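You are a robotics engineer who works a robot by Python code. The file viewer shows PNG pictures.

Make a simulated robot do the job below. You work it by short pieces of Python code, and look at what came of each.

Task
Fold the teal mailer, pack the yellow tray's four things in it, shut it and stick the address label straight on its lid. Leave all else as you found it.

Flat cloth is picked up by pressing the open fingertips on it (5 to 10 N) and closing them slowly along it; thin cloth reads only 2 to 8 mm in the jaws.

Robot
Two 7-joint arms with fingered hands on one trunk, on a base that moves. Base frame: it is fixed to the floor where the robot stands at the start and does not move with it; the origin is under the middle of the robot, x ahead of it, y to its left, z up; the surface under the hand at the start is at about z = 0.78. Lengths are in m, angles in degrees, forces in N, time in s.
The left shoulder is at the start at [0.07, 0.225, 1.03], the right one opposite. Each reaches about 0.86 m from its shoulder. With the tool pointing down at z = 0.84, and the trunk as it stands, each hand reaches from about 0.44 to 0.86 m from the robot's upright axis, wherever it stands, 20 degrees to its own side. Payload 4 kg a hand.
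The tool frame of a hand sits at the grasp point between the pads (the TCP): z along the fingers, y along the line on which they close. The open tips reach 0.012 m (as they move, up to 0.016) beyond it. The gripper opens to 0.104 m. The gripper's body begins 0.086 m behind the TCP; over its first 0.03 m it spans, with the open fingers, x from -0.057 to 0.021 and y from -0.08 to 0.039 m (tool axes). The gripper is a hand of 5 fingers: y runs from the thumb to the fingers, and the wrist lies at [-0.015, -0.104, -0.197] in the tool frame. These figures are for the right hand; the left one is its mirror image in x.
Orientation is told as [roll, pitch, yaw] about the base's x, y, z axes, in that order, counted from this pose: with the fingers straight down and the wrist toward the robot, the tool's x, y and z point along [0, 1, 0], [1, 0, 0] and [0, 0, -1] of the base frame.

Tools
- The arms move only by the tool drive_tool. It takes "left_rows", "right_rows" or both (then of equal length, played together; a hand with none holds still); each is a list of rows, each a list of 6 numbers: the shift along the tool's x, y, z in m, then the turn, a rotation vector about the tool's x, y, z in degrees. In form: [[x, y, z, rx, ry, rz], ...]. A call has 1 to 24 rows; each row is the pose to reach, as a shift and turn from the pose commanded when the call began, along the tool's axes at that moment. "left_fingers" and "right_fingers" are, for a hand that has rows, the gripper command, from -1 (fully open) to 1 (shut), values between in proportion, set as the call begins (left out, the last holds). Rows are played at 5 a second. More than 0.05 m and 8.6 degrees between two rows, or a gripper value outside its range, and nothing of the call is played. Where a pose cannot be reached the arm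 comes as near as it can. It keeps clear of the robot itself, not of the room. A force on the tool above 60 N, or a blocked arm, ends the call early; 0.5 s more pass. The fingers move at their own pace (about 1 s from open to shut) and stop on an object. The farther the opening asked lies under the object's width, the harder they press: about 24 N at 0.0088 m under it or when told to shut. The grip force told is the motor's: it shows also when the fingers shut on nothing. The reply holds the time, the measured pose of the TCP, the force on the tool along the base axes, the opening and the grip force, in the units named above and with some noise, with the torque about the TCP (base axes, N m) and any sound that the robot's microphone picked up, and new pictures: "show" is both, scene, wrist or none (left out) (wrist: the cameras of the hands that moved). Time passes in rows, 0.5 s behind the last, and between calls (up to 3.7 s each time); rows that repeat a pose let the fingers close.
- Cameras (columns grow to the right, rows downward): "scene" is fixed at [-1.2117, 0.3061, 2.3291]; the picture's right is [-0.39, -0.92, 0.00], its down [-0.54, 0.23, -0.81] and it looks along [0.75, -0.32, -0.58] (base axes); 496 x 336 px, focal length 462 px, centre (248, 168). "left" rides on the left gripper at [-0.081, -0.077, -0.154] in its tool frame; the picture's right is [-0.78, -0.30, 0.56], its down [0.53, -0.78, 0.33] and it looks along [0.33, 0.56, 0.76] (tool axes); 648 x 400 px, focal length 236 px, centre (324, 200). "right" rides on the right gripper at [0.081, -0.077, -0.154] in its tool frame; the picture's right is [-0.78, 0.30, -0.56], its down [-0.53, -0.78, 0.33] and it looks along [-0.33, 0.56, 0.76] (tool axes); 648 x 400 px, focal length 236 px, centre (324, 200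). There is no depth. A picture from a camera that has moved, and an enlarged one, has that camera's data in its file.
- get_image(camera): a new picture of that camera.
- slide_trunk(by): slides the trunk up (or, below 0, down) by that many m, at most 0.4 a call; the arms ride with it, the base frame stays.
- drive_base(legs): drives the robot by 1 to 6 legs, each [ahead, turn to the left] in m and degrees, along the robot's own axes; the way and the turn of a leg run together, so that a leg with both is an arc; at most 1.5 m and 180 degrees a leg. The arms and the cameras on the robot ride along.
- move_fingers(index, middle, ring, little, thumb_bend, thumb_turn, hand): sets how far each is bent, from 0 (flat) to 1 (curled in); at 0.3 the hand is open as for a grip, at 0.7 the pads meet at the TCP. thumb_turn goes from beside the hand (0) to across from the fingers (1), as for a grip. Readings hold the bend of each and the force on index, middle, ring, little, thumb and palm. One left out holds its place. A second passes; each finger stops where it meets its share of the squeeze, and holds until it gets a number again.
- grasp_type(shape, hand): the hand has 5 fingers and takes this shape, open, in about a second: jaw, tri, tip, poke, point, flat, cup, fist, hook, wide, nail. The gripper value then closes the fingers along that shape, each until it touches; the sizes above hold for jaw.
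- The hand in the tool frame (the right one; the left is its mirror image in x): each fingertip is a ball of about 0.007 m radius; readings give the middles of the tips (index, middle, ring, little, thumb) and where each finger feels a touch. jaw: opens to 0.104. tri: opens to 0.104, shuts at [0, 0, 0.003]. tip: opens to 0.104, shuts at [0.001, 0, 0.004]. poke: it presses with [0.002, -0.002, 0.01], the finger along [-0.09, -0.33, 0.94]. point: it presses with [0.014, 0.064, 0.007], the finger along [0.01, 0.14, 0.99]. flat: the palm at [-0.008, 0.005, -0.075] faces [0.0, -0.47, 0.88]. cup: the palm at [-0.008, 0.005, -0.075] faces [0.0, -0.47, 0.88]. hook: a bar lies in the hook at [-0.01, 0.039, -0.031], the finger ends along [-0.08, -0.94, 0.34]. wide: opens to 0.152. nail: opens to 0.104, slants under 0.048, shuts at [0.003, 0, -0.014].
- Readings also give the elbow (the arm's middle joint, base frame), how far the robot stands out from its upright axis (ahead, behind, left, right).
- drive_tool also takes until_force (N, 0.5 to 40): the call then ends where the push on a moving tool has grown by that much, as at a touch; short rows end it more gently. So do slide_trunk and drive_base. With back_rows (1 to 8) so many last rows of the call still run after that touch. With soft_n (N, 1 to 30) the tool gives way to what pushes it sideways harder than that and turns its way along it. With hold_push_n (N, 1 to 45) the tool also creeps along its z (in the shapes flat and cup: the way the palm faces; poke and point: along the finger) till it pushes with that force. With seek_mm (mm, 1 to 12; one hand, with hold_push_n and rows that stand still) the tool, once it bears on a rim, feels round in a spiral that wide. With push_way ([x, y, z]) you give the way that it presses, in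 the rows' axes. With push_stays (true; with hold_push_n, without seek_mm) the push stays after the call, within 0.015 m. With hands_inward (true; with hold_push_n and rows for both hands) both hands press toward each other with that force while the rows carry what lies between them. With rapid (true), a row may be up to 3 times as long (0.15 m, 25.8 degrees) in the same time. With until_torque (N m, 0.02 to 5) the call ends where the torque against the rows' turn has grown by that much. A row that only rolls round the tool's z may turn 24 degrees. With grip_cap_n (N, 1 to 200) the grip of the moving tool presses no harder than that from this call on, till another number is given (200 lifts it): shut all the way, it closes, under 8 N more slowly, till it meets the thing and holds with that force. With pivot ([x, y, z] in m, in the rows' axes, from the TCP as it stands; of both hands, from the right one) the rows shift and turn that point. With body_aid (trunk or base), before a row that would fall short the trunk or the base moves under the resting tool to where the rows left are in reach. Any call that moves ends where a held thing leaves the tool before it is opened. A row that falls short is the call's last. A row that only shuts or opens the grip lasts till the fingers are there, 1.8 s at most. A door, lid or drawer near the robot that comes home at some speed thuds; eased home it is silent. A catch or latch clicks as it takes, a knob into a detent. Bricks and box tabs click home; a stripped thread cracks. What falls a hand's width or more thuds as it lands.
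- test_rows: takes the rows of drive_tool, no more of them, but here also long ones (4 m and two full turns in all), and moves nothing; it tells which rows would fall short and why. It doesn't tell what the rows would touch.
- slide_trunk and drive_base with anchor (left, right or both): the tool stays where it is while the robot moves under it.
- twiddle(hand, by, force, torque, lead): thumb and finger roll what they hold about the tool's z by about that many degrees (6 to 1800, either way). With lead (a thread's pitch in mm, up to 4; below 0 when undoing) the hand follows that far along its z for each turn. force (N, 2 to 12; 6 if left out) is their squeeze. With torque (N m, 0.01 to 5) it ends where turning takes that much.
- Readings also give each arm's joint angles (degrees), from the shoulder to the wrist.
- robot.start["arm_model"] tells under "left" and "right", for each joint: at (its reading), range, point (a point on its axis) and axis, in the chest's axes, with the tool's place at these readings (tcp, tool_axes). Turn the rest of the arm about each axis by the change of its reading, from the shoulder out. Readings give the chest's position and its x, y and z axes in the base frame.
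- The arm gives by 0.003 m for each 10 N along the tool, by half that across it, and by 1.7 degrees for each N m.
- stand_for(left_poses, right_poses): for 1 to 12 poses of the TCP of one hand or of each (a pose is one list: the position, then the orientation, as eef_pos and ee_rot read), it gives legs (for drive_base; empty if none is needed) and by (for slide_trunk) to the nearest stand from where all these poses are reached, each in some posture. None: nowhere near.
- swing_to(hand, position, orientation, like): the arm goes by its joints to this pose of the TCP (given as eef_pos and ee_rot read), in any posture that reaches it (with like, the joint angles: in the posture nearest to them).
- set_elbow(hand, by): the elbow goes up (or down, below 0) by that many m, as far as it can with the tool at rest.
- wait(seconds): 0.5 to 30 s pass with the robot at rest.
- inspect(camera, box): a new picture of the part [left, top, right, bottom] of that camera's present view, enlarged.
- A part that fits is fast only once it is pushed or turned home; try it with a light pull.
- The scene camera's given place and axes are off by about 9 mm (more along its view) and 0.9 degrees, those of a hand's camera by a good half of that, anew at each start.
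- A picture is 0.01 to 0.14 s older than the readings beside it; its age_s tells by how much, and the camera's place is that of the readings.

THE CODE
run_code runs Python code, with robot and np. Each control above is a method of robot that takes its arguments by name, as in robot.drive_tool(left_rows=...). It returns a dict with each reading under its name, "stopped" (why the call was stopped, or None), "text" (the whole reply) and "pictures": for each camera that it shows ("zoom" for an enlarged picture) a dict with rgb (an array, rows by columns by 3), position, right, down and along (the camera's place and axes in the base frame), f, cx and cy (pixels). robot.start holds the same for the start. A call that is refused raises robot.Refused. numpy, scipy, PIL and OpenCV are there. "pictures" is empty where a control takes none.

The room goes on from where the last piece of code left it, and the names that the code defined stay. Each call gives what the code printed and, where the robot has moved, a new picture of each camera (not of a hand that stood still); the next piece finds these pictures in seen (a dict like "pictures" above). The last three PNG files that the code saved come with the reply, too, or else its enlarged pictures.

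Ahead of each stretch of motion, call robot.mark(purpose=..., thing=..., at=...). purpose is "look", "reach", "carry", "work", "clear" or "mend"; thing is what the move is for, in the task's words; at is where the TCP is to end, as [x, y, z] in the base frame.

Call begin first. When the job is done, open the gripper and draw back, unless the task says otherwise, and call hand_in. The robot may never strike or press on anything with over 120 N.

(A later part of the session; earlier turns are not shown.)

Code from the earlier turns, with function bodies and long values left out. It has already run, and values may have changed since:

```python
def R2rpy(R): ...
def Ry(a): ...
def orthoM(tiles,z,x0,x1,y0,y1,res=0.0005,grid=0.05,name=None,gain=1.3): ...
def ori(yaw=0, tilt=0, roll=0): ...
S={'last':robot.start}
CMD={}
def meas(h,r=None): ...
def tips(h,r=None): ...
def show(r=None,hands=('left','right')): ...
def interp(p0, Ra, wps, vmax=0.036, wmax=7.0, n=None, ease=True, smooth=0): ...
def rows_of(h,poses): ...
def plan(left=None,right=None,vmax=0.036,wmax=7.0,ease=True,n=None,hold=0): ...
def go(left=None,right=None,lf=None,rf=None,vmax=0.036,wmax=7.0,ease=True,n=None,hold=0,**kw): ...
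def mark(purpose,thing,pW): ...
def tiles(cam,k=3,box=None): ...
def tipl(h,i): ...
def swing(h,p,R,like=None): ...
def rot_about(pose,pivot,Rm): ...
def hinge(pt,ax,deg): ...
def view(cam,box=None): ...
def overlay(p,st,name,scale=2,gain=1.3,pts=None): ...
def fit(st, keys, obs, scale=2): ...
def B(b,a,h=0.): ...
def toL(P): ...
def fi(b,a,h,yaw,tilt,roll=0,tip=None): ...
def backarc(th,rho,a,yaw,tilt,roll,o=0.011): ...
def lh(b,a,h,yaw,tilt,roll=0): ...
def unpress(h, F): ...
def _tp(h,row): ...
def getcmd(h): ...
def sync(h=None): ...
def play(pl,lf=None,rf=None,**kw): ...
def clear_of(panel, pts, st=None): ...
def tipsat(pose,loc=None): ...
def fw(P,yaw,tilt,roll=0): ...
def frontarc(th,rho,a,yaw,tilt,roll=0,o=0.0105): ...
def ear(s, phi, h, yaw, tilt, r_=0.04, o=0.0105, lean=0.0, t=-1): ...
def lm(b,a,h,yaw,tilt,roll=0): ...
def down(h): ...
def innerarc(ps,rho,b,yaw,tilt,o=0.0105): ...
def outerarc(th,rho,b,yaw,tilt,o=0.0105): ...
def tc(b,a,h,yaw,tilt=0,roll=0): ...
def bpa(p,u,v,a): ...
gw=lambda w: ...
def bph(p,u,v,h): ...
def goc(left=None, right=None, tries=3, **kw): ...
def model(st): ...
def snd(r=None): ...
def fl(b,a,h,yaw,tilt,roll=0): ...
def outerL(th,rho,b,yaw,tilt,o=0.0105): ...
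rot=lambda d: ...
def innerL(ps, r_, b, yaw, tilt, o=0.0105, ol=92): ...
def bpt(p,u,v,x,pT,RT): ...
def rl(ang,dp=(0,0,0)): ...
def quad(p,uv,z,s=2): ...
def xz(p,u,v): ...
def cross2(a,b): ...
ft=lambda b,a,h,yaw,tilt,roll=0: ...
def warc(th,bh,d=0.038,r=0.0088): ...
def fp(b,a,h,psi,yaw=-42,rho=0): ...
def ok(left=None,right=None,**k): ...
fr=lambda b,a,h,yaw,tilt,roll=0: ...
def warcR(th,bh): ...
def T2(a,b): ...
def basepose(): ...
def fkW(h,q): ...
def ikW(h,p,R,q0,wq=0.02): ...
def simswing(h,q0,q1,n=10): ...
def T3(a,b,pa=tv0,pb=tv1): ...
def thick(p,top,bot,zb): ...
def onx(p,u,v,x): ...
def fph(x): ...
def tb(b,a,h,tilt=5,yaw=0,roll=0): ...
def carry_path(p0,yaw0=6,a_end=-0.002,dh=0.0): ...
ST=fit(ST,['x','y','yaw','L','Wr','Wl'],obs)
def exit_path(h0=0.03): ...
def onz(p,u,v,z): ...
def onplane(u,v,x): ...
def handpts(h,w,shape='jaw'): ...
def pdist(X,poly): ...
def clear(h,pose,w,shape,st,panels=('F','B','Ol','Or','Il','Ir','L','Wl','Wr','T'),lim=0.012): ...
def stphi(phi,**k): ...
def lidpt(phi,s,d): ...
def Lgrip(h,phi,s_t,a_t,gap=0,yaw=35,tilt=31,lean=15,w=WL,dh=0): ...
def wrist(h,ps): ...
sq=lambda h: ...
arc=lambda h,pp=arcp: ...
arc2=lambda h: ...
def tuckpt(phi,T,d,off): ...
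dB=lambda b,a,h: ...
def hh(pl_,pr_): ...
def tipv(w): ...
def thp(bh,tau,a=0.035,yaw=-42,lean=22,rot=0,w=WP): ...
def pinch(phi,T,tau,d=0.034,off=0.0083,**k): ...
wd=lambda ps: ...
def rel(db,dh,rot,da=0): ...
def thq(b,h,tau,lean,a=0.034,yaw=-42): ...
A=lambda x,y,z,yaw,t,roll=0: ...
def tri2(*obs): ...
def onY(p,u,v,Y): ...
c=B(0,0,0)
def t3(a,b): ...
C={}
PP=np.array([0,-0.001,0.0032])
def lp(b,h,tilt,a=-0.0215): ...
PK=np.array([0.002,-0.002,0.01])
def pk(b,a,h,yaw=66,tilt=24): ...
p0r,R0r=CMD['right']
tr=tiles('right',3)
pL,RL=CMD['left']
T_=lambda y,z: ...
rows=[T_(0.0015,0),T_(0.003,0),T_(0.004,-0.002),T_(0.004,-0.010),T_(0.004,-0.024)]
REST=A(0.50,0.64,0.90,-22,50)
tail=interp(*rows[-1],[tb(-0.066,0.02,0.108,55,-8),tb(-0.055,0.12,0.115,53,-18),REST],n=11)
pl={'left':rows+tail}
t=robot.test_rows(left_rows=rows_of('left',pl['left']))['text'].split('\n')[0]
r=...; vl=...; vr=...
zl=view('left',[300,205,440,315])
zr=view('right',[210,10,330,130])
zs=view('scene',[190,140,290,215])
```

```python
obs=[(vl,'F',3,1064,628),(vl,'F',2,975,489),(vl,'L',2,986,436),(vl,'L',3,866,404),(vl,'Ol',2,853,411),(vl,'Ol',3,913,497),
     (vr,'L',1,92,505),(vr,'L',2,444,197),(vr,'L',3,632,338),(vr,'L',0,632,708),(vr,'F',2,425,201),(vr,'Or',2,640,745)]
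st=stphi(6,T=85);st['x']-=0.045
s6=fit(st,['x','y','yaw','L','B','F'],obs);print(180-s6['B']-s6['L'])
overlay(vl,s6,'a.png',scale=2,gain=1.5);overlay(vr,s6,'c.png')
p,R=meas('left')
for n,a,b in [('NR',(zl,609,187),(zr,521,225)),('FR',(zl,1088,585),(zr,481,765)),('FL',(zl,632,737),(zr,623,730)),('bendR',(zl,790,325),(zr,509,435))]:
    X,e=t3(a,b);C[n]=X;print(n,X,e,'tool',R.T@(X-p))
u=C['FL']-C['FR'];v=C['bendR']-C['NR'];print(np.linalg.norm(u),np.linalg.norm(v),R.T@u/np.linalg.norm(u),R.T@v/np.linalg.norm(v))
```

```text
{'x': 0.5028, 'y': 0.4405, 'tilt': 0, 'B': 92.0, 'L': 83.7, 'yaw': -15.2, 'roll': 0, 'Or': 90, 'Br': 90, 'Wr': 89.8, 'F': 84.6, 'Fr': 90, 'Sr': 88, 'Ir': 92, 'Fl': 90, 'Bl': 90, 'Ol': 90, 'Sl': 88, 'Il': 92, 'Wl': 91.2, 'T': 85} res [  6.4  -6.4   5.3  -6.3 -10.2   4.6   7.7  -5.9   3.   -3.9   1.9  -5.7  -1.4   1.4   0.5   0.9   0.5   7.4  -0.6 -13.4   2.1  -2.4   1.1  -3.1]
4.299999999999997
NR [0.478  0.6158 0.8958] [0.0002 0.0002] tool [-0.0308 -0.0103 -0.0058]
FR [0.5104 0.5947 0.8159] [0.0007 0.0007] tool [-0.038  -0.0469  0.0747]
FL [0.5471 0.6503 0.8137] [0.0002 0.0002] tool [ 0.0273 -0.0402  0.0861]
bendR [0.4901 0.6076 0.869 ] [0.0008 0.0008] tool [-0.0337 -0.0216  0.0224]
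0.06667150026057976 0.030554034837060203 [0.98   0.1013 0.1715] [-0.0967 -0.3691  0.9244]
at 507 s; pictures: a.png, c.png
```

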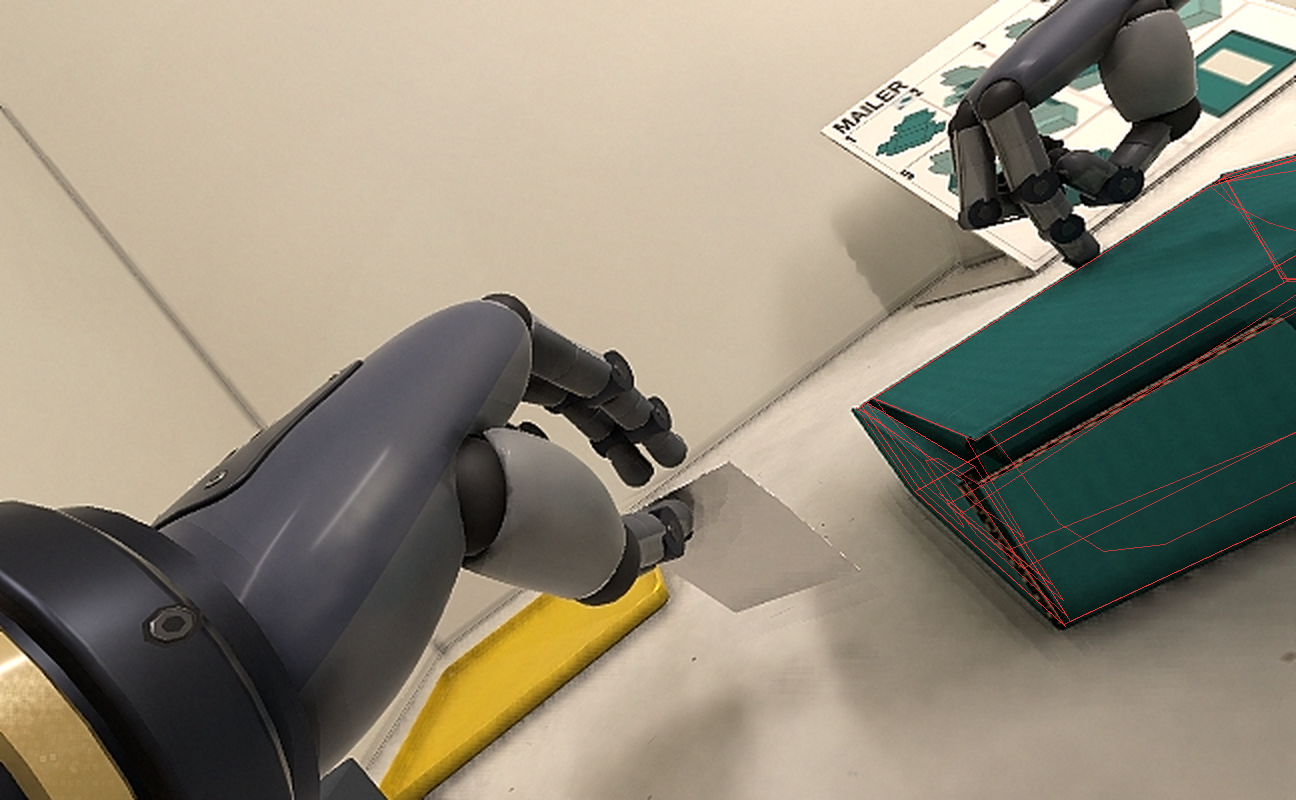

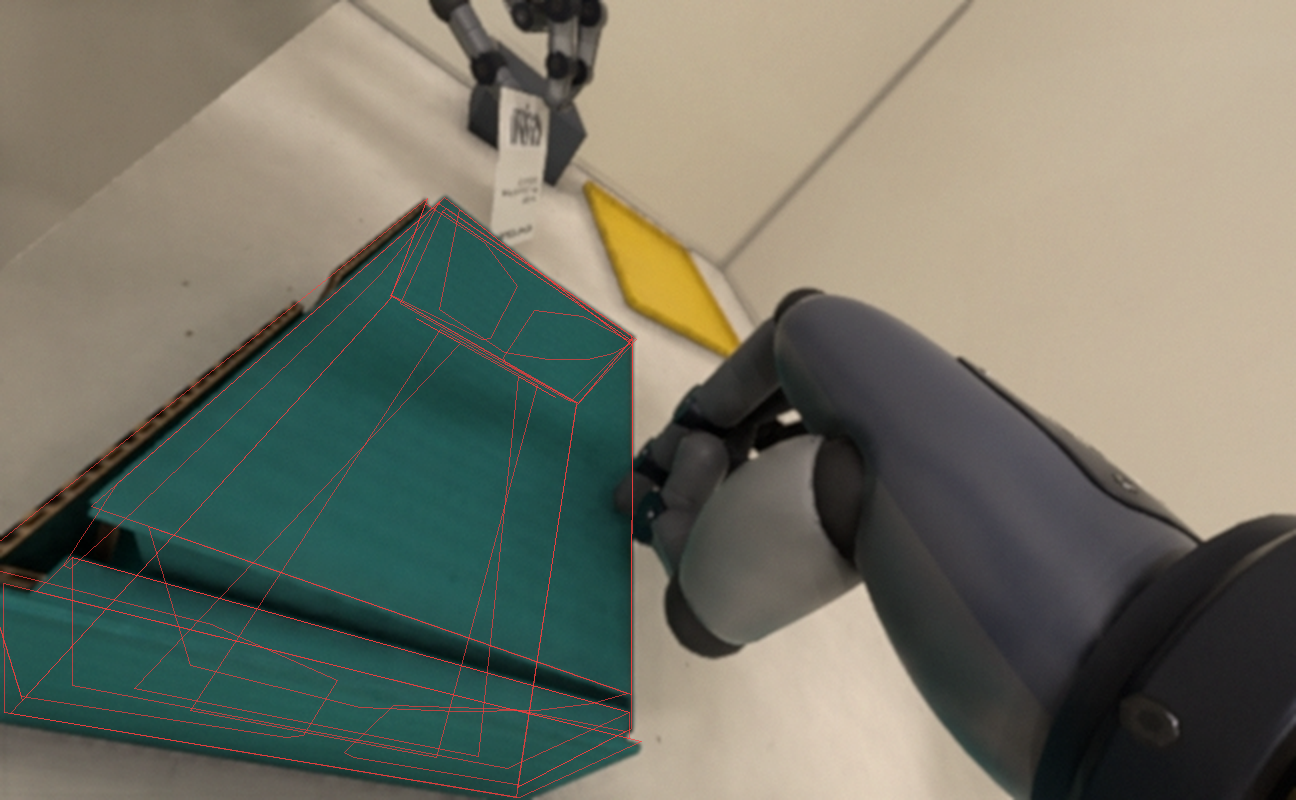

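```python
ST.update(s6);sync()
print(toL(tips('right')[0]),np.round(R2rpy(CMD['right'][1]),1))
def pk(b,a,h,yaw=83,tilt=24):
    R=ori(ST['yaw']+yaw,tilt);return B(b,a,h)-R@PK,R
p0r,R0r=CMD['right']
w=[(p0r+[0,0,0.014],R0r),pk(0.01,-0.04,0.084),pk(-0.030,-0.045,0.077)]
if ok(right=w+[pk(-0.030,-0.045,0.055)],n=12):
    mark('mend','mailer lid',pk(-0.030,-0.045,0.062)[0])
    r=go(right=w,n=7)
    r=go(right=[pk(-0.030,-0.045,0.052)],n=7,ease=False,until_force=6.5);show(r)
    print(toL(tips('right')[0]))
    vl=view('left');overlay(vl,stphi(-1,T=88),'a.png',scale=2,gain=1.5)
    vr=view('right');overlay(vr,stphi(-1,T=88),'c.png')
```

```text
[ 0.0534 -0.0283  0.0714] [ -0.  -24.   70.3]
every row is in reach
t 511.5 stopped: stopped in row 7 (right hand): the force on the tool changed by as much as was asked; the commanded pose now lies on the row's line, as far along as the tool got | base [0.1025 0.3966] -0.2 chest z 1.2011
left p [0.5002 0.6401 0.8997] rpy [ -0.1 -49.9 -22. ] F [-0.3 -0.2  0.5] M [0.03 0.03 0.01] w 0.0119 gf 0.1 ff [0.0, 0.1, 0.0, 0.0, 0.4, 0.0]
    q [-42.7, 64.4, -8.3, 129.9, 86.2, 28.3, -44.3] elbow [0.0925 0.919  1.0778]
right p [0.4629 0.4024 0.8516] rpy [  0.1 -24.1  67.6] F [-0.   0.3  1.3] M [ 0.02 -0.04  0.02] w 0.0 gf 0.0 ff [1.4, 0.0, 0.0, 0.0, 0.0, 0.1]
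    q [29.8, 46.3, -68.9, 126.0, 38.2, -30.2, 6.3] elbow [ 0.2976 -0.0559  0.9946]
  >> left_touch: [-, -, -, -, [-0.0015, -0.0085, 0.005]]
  >> right_touch: [[0.0017, -0.0032, 0.0081], -, -, -, -]
  >> right joints allow a turn about the tool's z of: [100.0, -280.0]
  >> stopped in row 7 (right hand): the force on the tool changed by as much as was asked; the commanded pose now lies on the row's line, as far along as the tool got
[-0.031  -0.0471  0.0652]
at 512 s; pictures: scene, right, a.png, c.png
```

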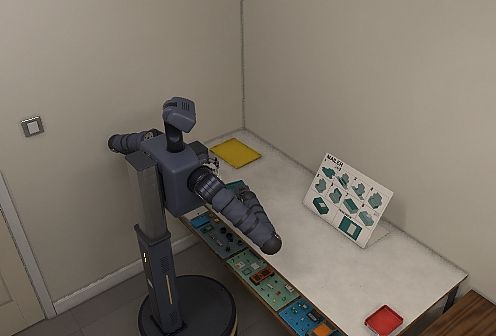

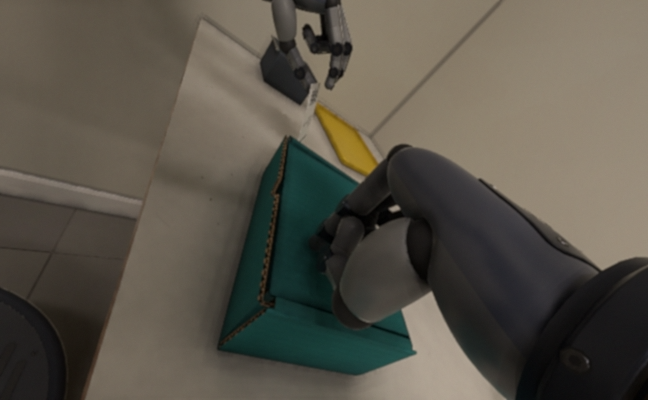

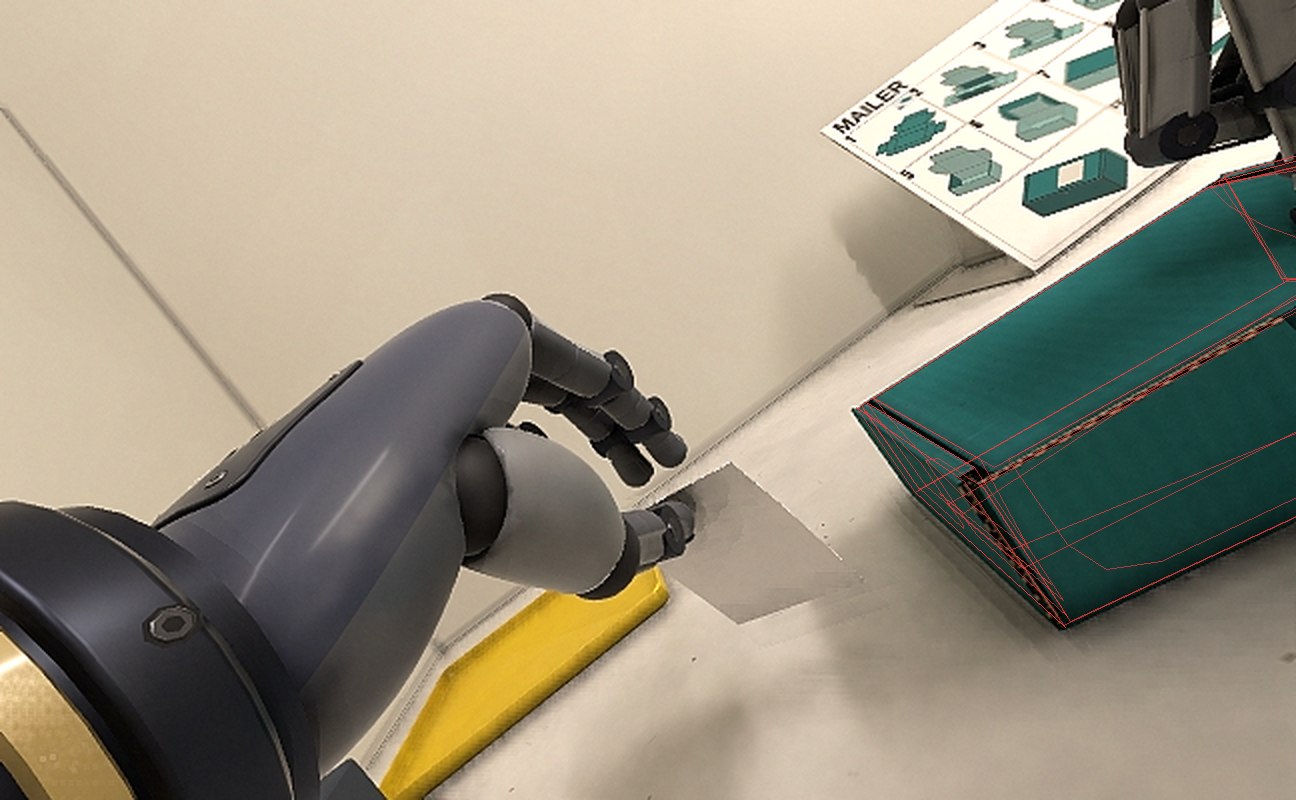

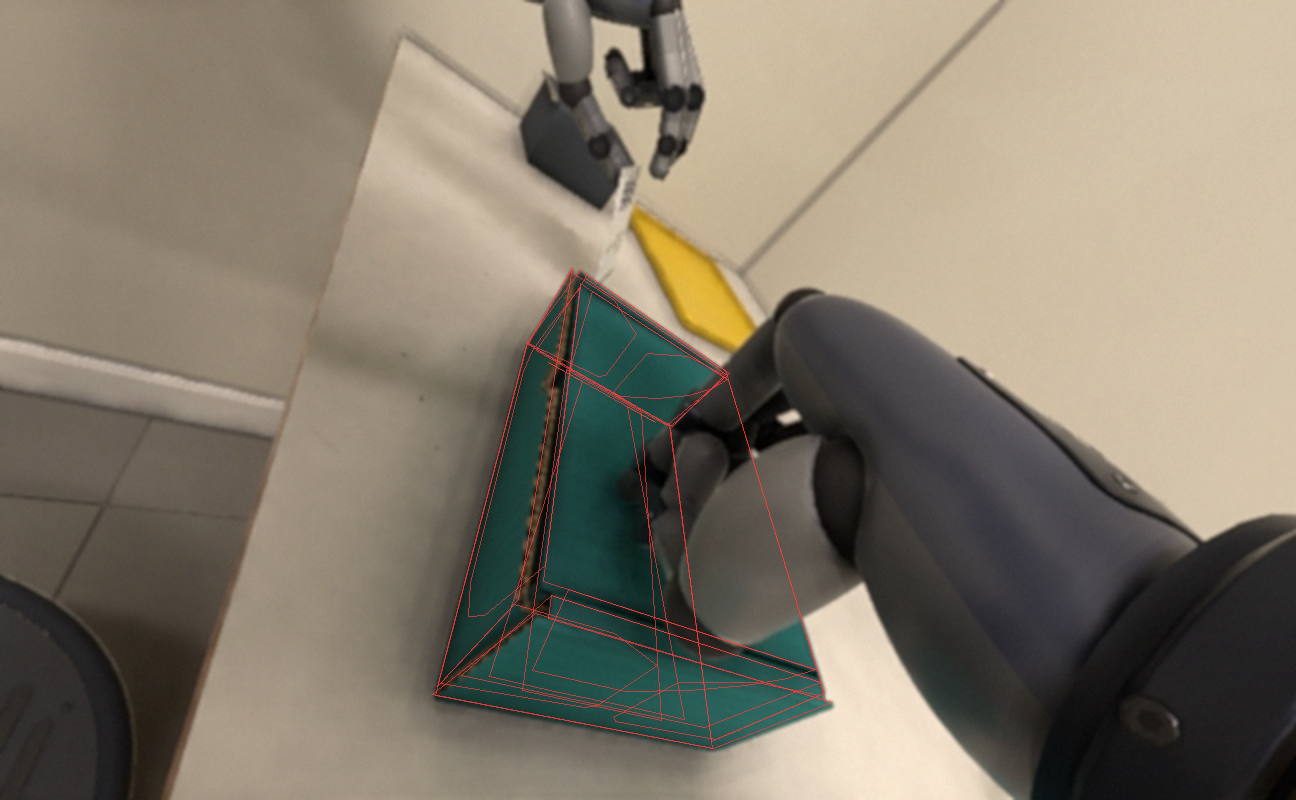

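```python
ST['L']=180-ST['B']+1.5;ST['T']=88
Q=Ry(10);print(Q@np.array([np.cos(np.radians(10)),0,np.sin(np.radians(10))]))
def lp(b,h,tilt,a=-0.02,Q=Q,pt=PP):
    R=ori(ST['yaw'],tilt)@Q;return B(b,a,h)-R@pt,R
sync()
HOV=lp(-0.028,0.121,70)
wl=[A(0.497,0.63,0.925,-19,60),lp(-0.03,0.135,70,a=0.10),HOV]
RH=tc(0.042,-0.082,0.125,81,18)
wr=[(CMD['right'][0]+[0,0,0.015],CMD['right'][1]),RH]
pl=plan(wl,wr,n=14);pl['right']=interp(*CMD['right'],wr,n=8)+[RH]*6
for a_,b_ in zip(pl['left'],pl['right']):
    far=a_[0]+a_[1]@np.array([-0.015,-0.022,0.085]);print(np.round(toL(far),3),wd(a_),hh(a_,b_)[0])
print(robot.test_rows(left_rows=rows_of('left',pl['left']),right_rows=rows_of('right',pl['right']))['text'].split('\n')[0])
seq=[lp(-0.02,0.108,70),lp(-0.028,0.079,56),lp(-0.036,0.079,35),lp(-0.042,0.078,10),lp(-0.06,0.09,10)]
print([wd(x) for x in seq])
ok(left=wl+seq,n=24)
```

```text
[1. 0. 0.]
[-0.004  0.169  0.053] 0.306 0.181
[0.001 0.166 0.066] 0.306 0.181
[0.005 0.163 0.079] 0.307 0.184
[0.013 0.15  0.082] 0.306 0.174
[0.022 0.135 0.083] 0.308 0.162
[0.03  0.121 0.084] 0.315 0.15
[0.037 0.106 0.086] 0.325 0.14
[0.041 0.089 0.086] 0.332 0.126
[0.041 0.069 0.083] 0.336 0.108
[0.042 0.049 0.081] 0.342 0.091
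[0.042 0.029 0.079] 0.348 0.076
[0.042 0.009 0.076] 0.355 0.061
[ 0.043 -0.011  0.074] 0.363 0.049
[ 0.043 -0.021  0.073] 0.368 0.045
every row is in reach
[np.float64(0.382), np.float64(0.356), np.float64(0.297), np.float64(0.278), np.float64(0.259)]
every row is in reach
at 512 s; pictures: scene
```

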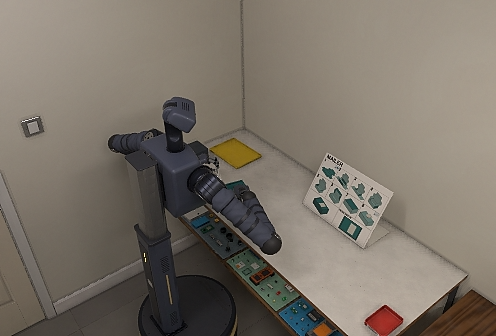

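```python
wl0=[A(0.499,0.638,0.93,-20,60)]
pl={'left':interp(*CMD['left'],wl0,n=8),'right':interp(*CMD['right'],wr,n=8)}
mark('mend','address label',wl0[0][0])
r=play(pl,1.0,None,grip_cap_n=6);show(r)
print(np.array(r['left_fingertips']))
zl=view('left',[300,190,440,300]);overlay(zl,None,'a.png',scale=2,gain=1.6)
vr=view('right');overlay(vr,ST,'c.png')
```

```text
t 513.9 stopped: None | base [0.1025 0.3966] -0.2 chest z 1.2011
left p [0.4998 0.6382 0.9291] rpy [ -0.3 -60.  -19.7] F [ 0.9 -0.   0.6] M [ 0.01 -0.01  0.01] w 0.0039 gf 5.6 ff [1.7, 1.2, 0.0, 0.0, 2.3, 0.0]
    q [-42.6, 62.3, -10.3, 129.7, 74.8, 37.3, -37.0] elbow [0.0804 0.9104 1.0732]
right p [0.5226 0.3497 0.9075] rpy [ -0.3 -18.1  65.8] F [-0.7  0.3 -0.1] M [ 0.01 -0.03  0.  ] w 0.0 gf 0.1 ff [0.0, 0.1, 0.1, 0.0, 0.0, 0.0]
    q [45.7, 52.3, -67.3, 125.5, 59.5, -38.3, 1.6] elbow [ 0.3305 -0.081   1.054 ]
  >> left_touch: [[-0.0086, -0.0025, 0.0023], [0.0096, 0.0003, 0.001], -, -, [-0.0016, -0.0017, 0.0019]]
  >> left joints allow a turn about the tool's z of: [170.0, -70.0]
  >> right joints allow a turn about the tool's z of: [100.0, -210.0]
[[-0.0086  0.004   0.0026]
 [ 0.0091  0.0047  0.0027]
 [ 0.0254 -0.0062 -0.0652]
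 [ 0.0369 -0.0058 -0.07  ]
 [-0.0002 -0.008   0.0018]]
at 514 s; pictures: scene, right, left, a.png, c.png
```

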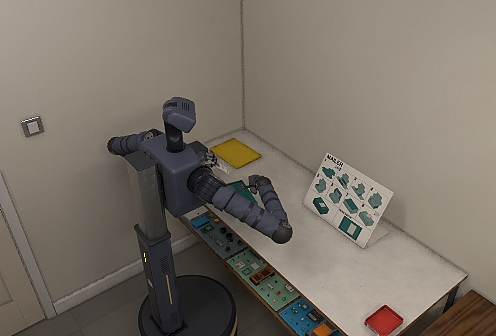

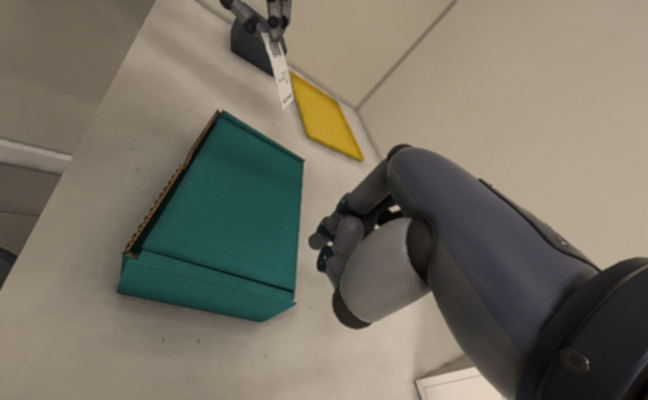

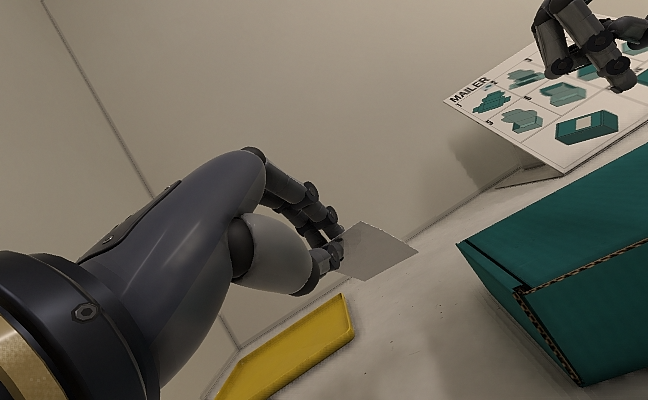

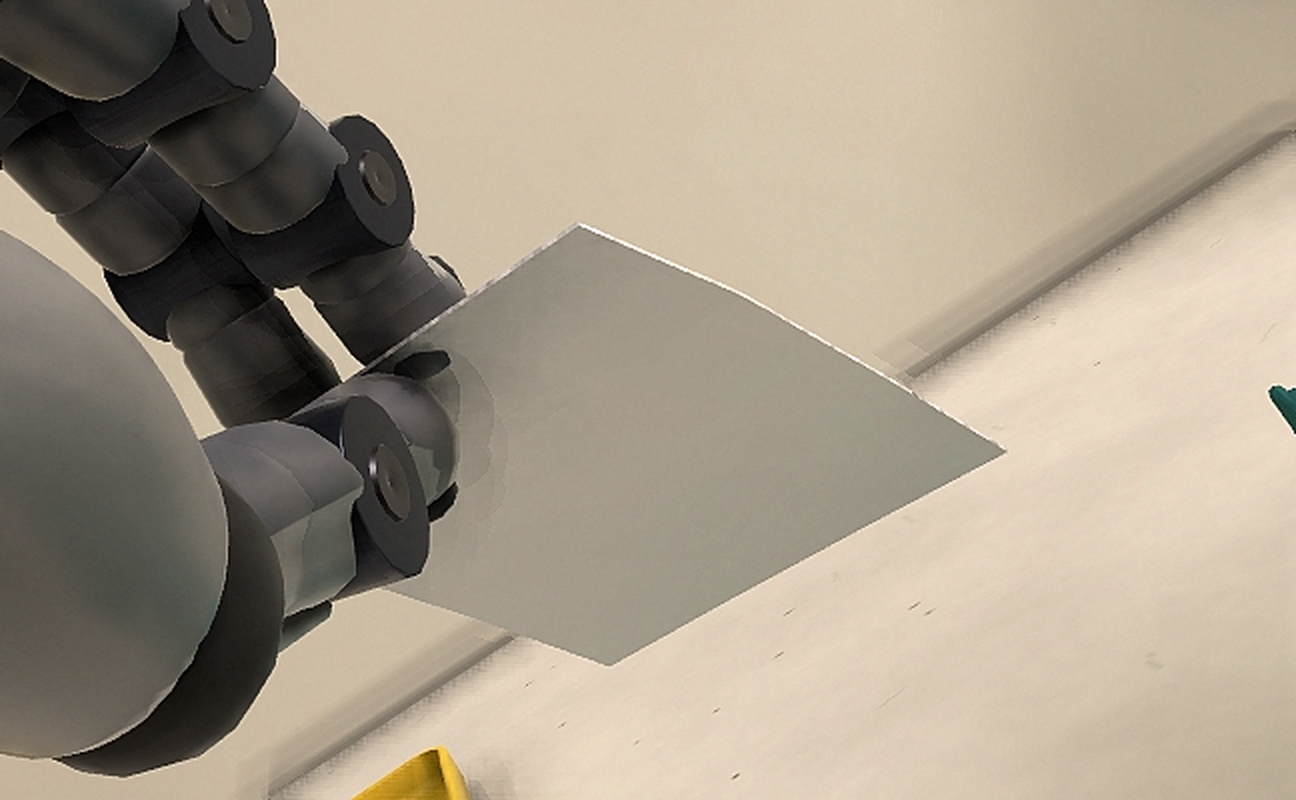

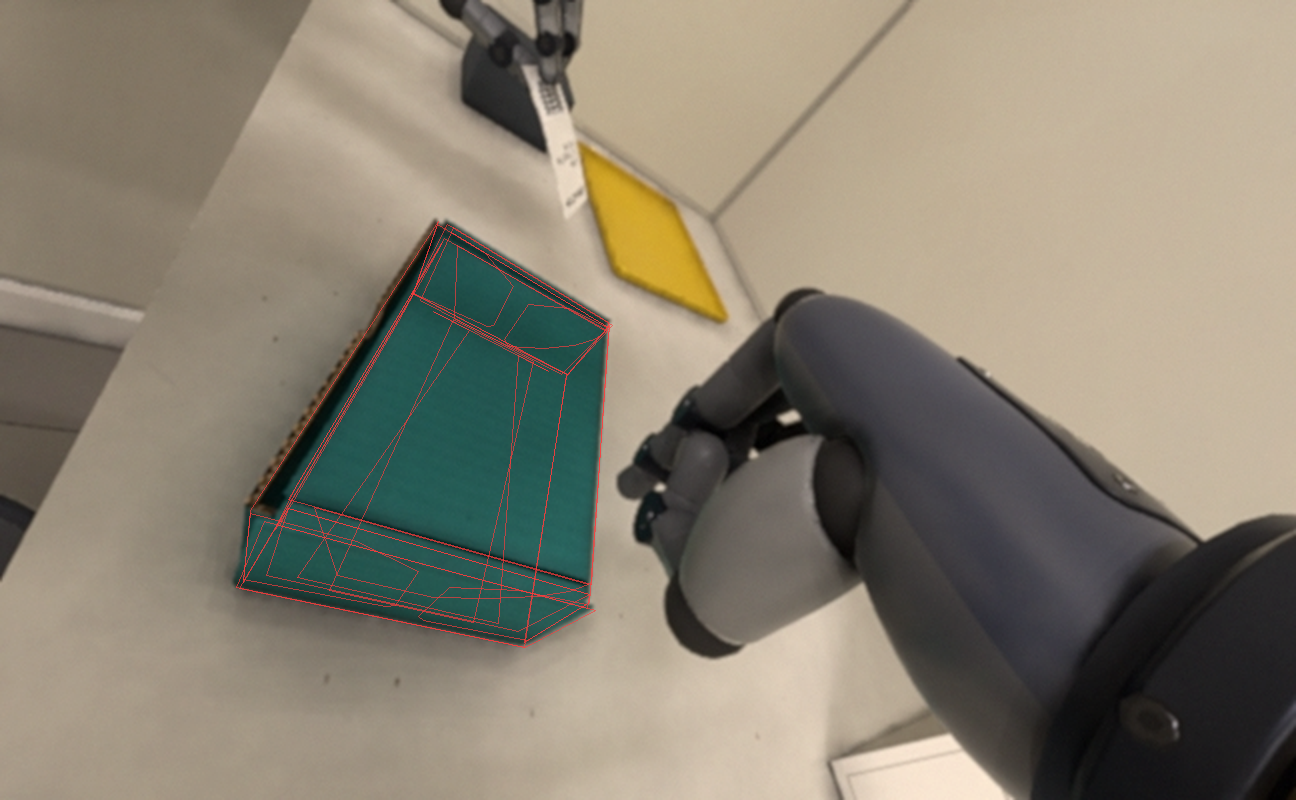

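```python
p,R=meas('left')
for n,a,b in [('NR',(zl,579,224),(vr,522,66)),('FR',(zl,1007,451),(vr,566,218)),('FL',(zl,610,666),(vr,587,197))]:
    X,e=t3(a,b);C[n]=R.T@(X-p);print(n,e,'tool',C[n])
u=C['FL']-C['FR'];v=C['FR']-C['NR'];print(np.linalg.norm(u),np.linalg.norm(v),u/np.linalg.norm(u),v/np.linalg.norm(v))
tw=np.degrees(np.arctan2(-v[0],v[2]));print(tw)
Q=Ry(float(np.clip(tw,4,12)))
def lp(b,h,tilt,a=-0.02,pt=PP):
    R=ori(ST['yaw'],tilt)@Q;return B(b,a,h)-R@pt,R
wl=[lp(-0.03,0.137,68,a=0.10),lp(-0.028,0.124,70)]
if ok(left=wl,n=12):
    mark('carry','address label onto the mailer lid',lp(-0.028,0.08,56)[0])
    r=goc(left=wl,n=12);show(r,('left',))
    zl=view('left',[290,195,490,320]);overlay(zl,None,'a.png',scale=2,gain=1.6)
    zr=view('right',[150,130,310,270]);overlay(zr,None,'b.png',scale=2,gain=1.3)
    tr=tiles('right',3);c=B(0,0,0)
    orthoM(tr,0.7825+0.062,c[0]-0.10,c[0]+0.10,c[1]-0.13,c[1]+0.13,res=0.0002,grid=0.02,name='c.png',gain=1.4)
```

```text
NR [0.0003 0.0003] tool [-0.0334 -0.0033 -0.0105]
FR [0.0008 0.0008] tool [-0.0454 -0.0178  0.076 ]
FL [0.001 0.001] tool [ 0.0193 -0.0167  0.0857]
0.06542852764175806 0.08860255216996848 [0.9888 0.0173 0.1484] [-0.1354 -0.1643  0.9771]
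7.891002167941584
every row is in reach
t 516.8 stopped: None | base [0.1025 0.3966] -0.2 chest z 1.2014
left p [0.4683 0.4279 0.9076] rpy [  8.1 -70.2 -15.5] F [0.1 0.7 0.6] M [ 0.01  0.02 -0.02] w 0.0013 gf 6.1 ff [2.3, 1.5, 0.0, 0.0, 3.2, 0.0]
    q [-26.8, 16.5, -44.2, 118.0, 53.0, 42.2, -68.8] elbow [0.0425 0.698  0.9101]
  >> left_touch: [[-0.0079, -0.0016, 0.0035], [0.0098, -0.001, 0.0016], -, -, [-0.002, -0.0014, 0.0028]]
  >> left joints allow a turn about the tool's z of: [110.0, -70.0]
at 517 s; pictures: scene, left, a.png, b.png, c.png
```

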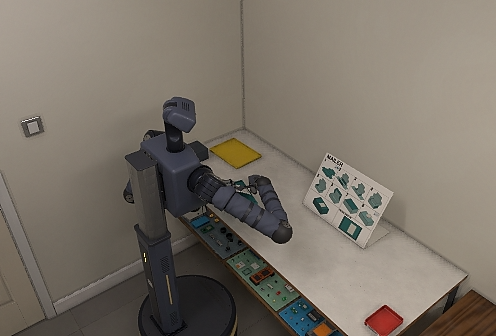

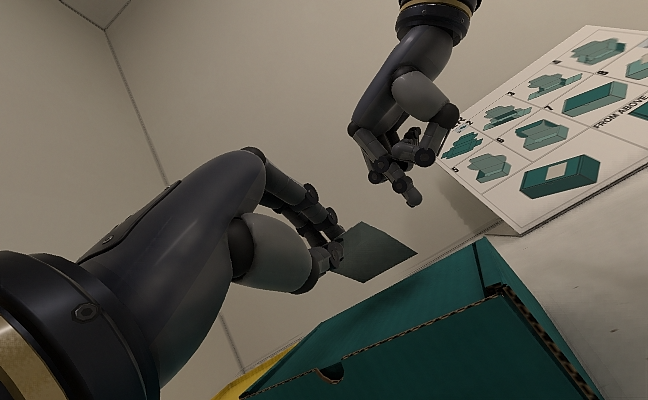

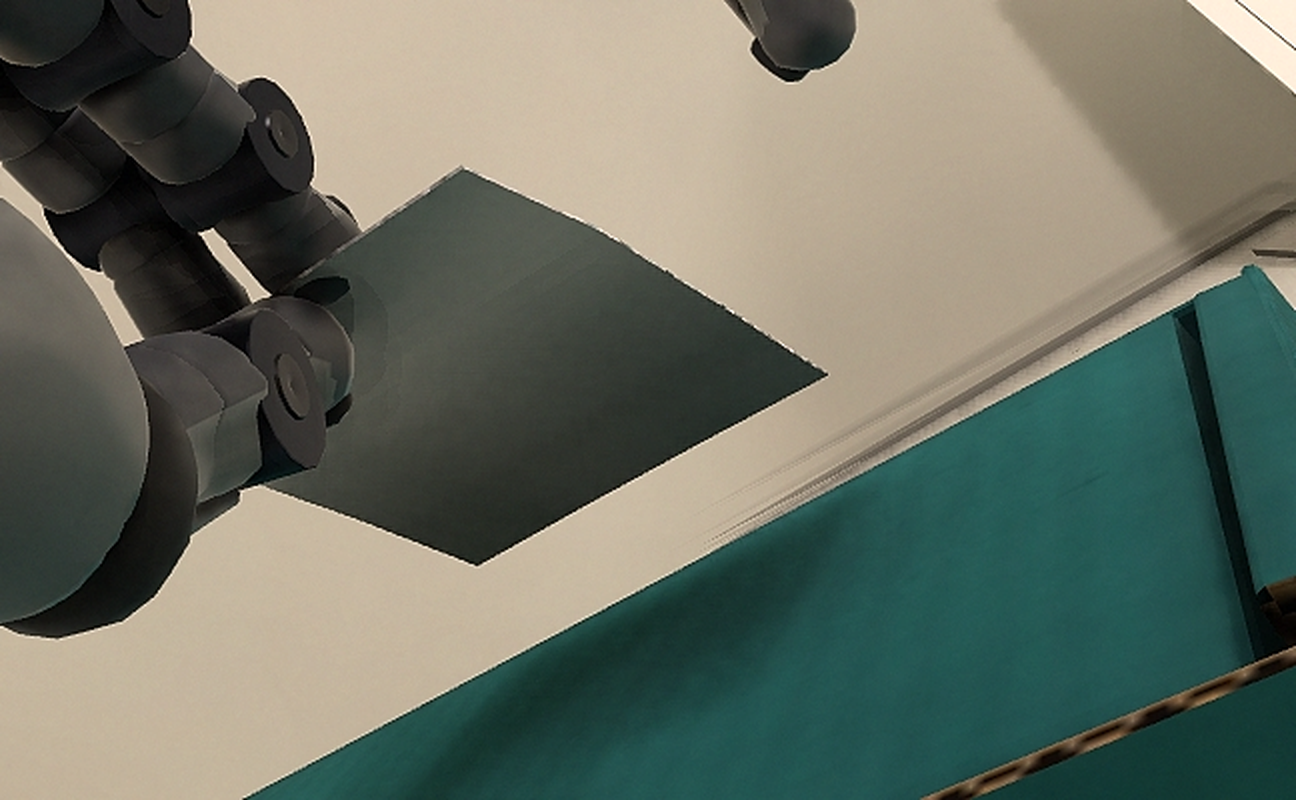

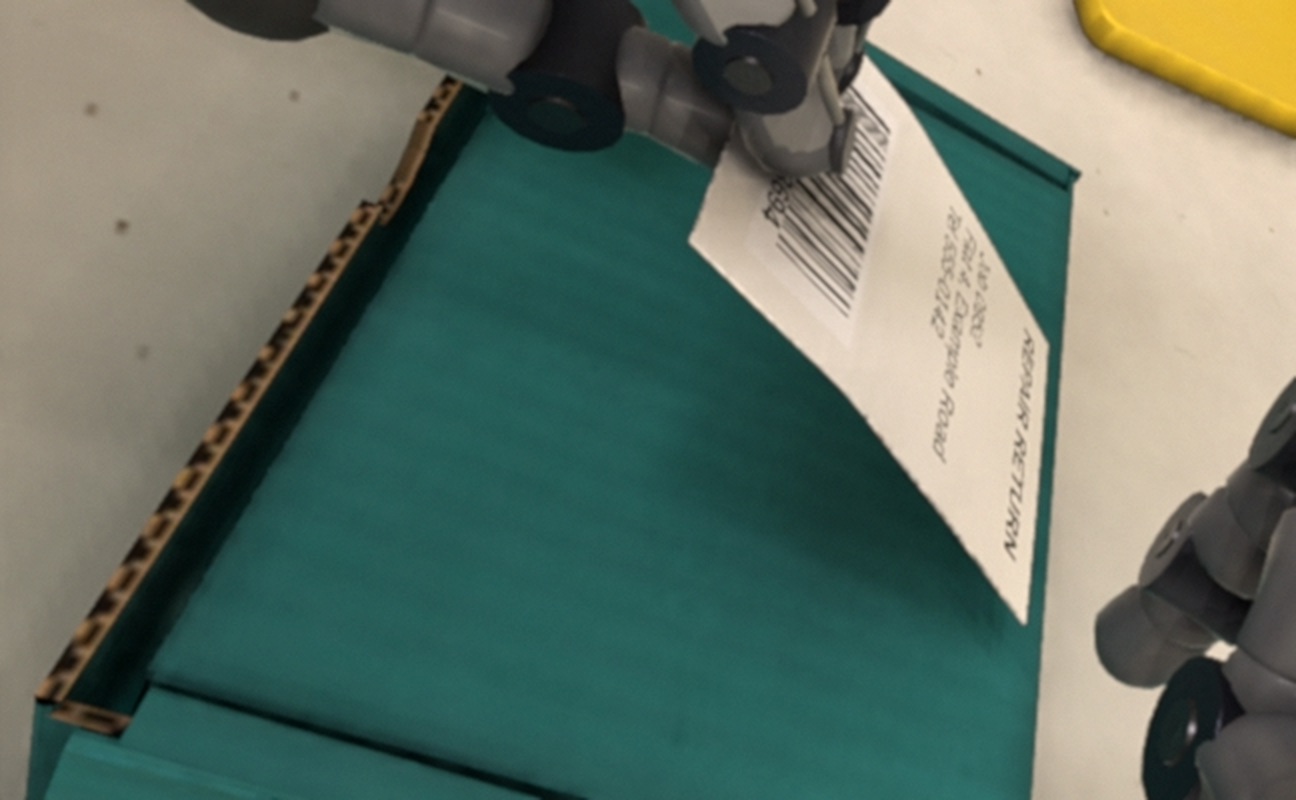

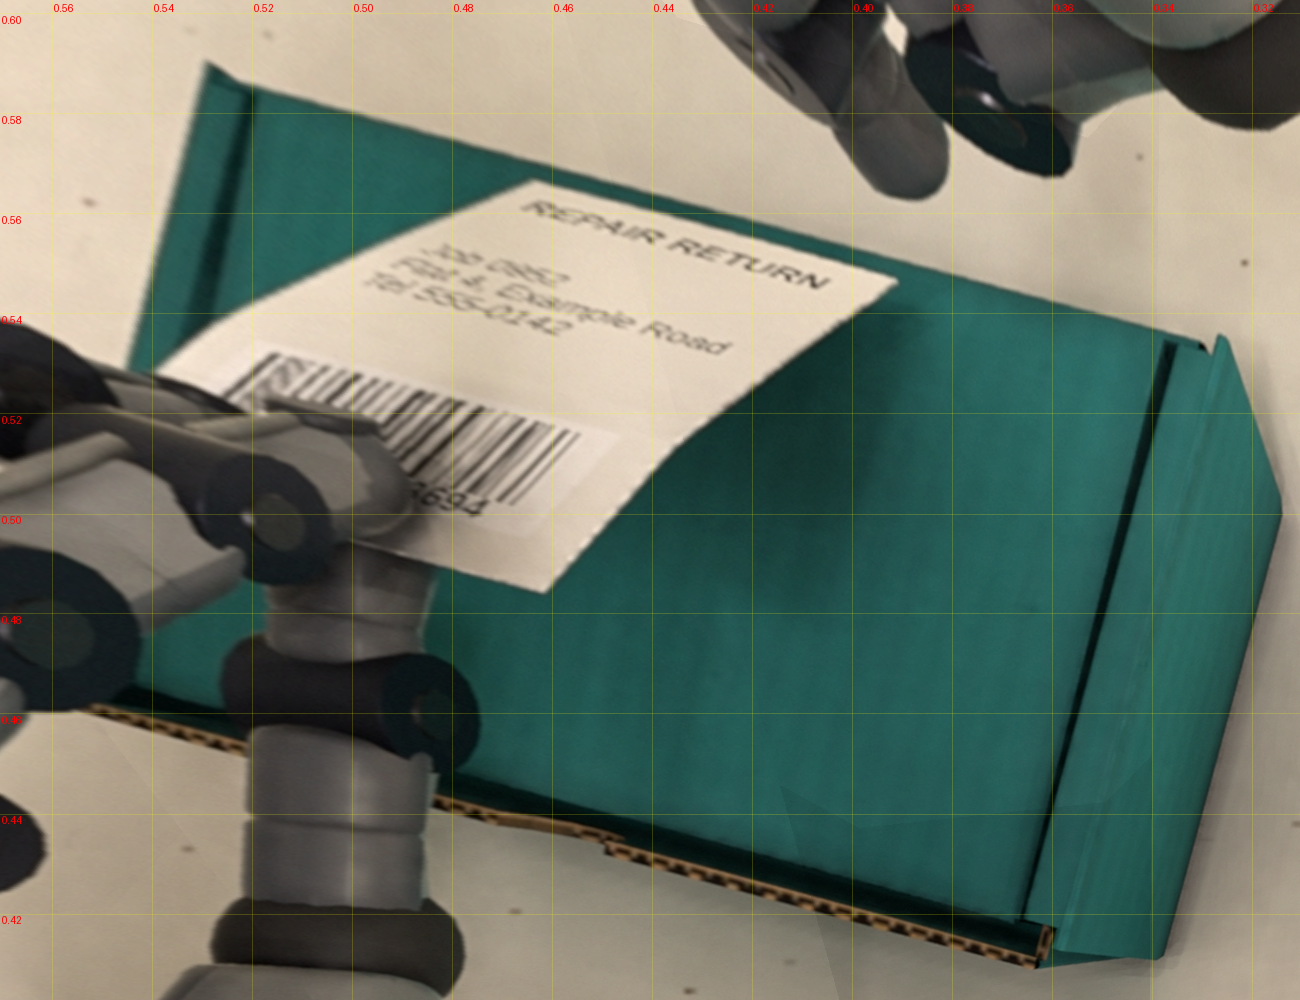

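```python
for n,a,b in [('FR',(zl,828,374),(zr,1025,625)),('FL',(zl,477,566),(zr,1049,344)),('NR',(zl,462,167),(zr,689,241)),('bendR',(zl,602,229),(zr,842,390))]:
    X,e=t3(a,b);C[n]=toL(X);print(n,toL(X),e)
print('width',np.linalg.norm(C['FR']-C['FL']),'seg',np.linalg.norm(C['NR']-C['bendR']),np.linalg.norm(C['FR']-C['bendR']))
d=C['FL']-C['FR'];print('far edge yaw',np.degrees(np.arctan2(-d[0],d[1])),'roll',np.degrees(np.arctan2(d[2],d[1])))
d=C['FR']-C['NR'];print('side edge yaw',np.degrees(np.arctan2(d[1],d[0])),'slope',np.degrees(np.arctan2(d[2],d[0])))
for a,b in (('NR','bendR'),('bendR','FR')):
    d=C[b]-C[a];print(a,b,np.degrees(np.arctan2(d[2],d[0])))
print('lid rear edge yaw',-np.degrees(np.arctan2(340-88,1190-255)),'front',-np.degrees(np.arctan2(918-770,1015-465)),'side',-np.degrees(np.arctan2(1170-1022,918-345)))
oW=lambda u,v:toL(np.array([c[0]+0.10-v*0.0002,c[1]+0.13-u*0.0002,0.8445]))
print('lid corners',oW(255,88),oW(1165,335),oW(1016,918),oW(465,770))
p,R=meas('left');print(toL(p+R@PP),[toL(x) for x in tips('left')[[0,1,4]]])
```

```text
FR [ 0.0448 -0.0508  0.0796] [0.0002 0.0002]
FL [0.0444 0.0159 0.0805] [0.0005 0.0005]
NR [-0.0337 -0.0525  0.1241] [0.0003 0.0003]
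bendR [-0.0065 -0.0522  0.1119] [0.0005 0.0005]
width 0.06673192778964125 seg 0.029757823515132602 0.060659745102230794
far edge yaw 0.3012977954859792 roll 0.817307935275077
side edge yaw 1.229830916871229 slope -29.577305946130604
NR bendR -24.16003946615285
bendR FR -32.23244788482391
lid rear edge yaw -15.083870166355595 front -15.061016096478614 side -14.48239011076138
lid corners [0.0588 0.0978 0.062 ] [ 0.0589 -0.0907  0.062 ] [-0.0615 -0.0926  0.062 ] [-0.0618  0.0215  0.062 ]
[-0.0273 -0.0208  0.1231] [array([-0.0251, -0.0294,  0.1276]), array([-0.0271, -0.0117,  0.1281]), array([-0.031 , -0.0213,  0.1168])]
at 517 s; pictures: none, as the robot has not moved
```

```python
def lp(b,h,tilt,a=-0.0215,pt=PP):
    R=ori(ST['yaw']-0.3,tilt,-0.6)@Q;return B(b,a,h)-R@pt,R
w=[lp(-0.029,0.110,70),lp(-0.0293,0.1057,70),lp(-0.0334,0.0976,64),lp(-0.0349,0.0887,57),lp(-0.034,0.079,50)]
print(clear('left',w[-1],0.0,'tri',ST))
if ok(left=w,n=12):
    mark('carry','address label onto the mailer lid',w[-1][0])
    r=goc(left=w,n=12,until_force=3);show(r,('left',))
    p,R=meas('left');print(toL(p+R@PP),[toL(x) for x in tips('left')[[0,1,4]]])
    zl=view('left',[290,195,490,320]);overlay(zl,None,'a.png',scale=2,gain=1.6)
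    zr=view('right',[150,130,310,270]);overlay(zr,None,'b.png',scale=2,gain=1.3)
    tr=tiles('right',3)
    orthoM(tr,0.7825+0.062,c[0]-0.10,c[0]+0.10,c[1]-0.13,c[1]+0.13,res=0.0002,grid=0.02,name='c.png',gain=1.4)
```

```text
t0*-L:5 t1-F:10 t0-T:11
every row is in reach
t 519.8 stopped: None | base [0.1025 0.3966] -0.2 chest z 1.2017
left p [0.4631 0.4281 0.8637] rpy [  6.8 -49.9 -14.5] F [-1.5  1.3  2.2] M [ 0.   -0.02 -0.01] w 0.0002 gf 5.7 ff [3.1, 1.6, 0.0, 0.0, 3.9, 0.0]
    q [-35.4, 8.2, -36.5, 124.6, 84.2, 25.7, -102.7] elbow [-0.0055  0.655   0.9254]
  >> left_touch: [[-0.0067, -0.0019, 0.0037], [0.0103, -0.0008, 0.0026], -, -, [0.0002, -0.0019, 0.0021]]
  >> left joints allow a turn about the tool's z of: [80.0, -40.0]
[-0.0332 -0.022   0.0784] [array([-0.0293, -0.0296,  0.0805]), array([-0.0299, -0.013 ,  0.0827]), array([-0.0389, -0.0225,  0.0738])]
at 520 s; pictures: scene, left, a.png, b.png, c.png
```

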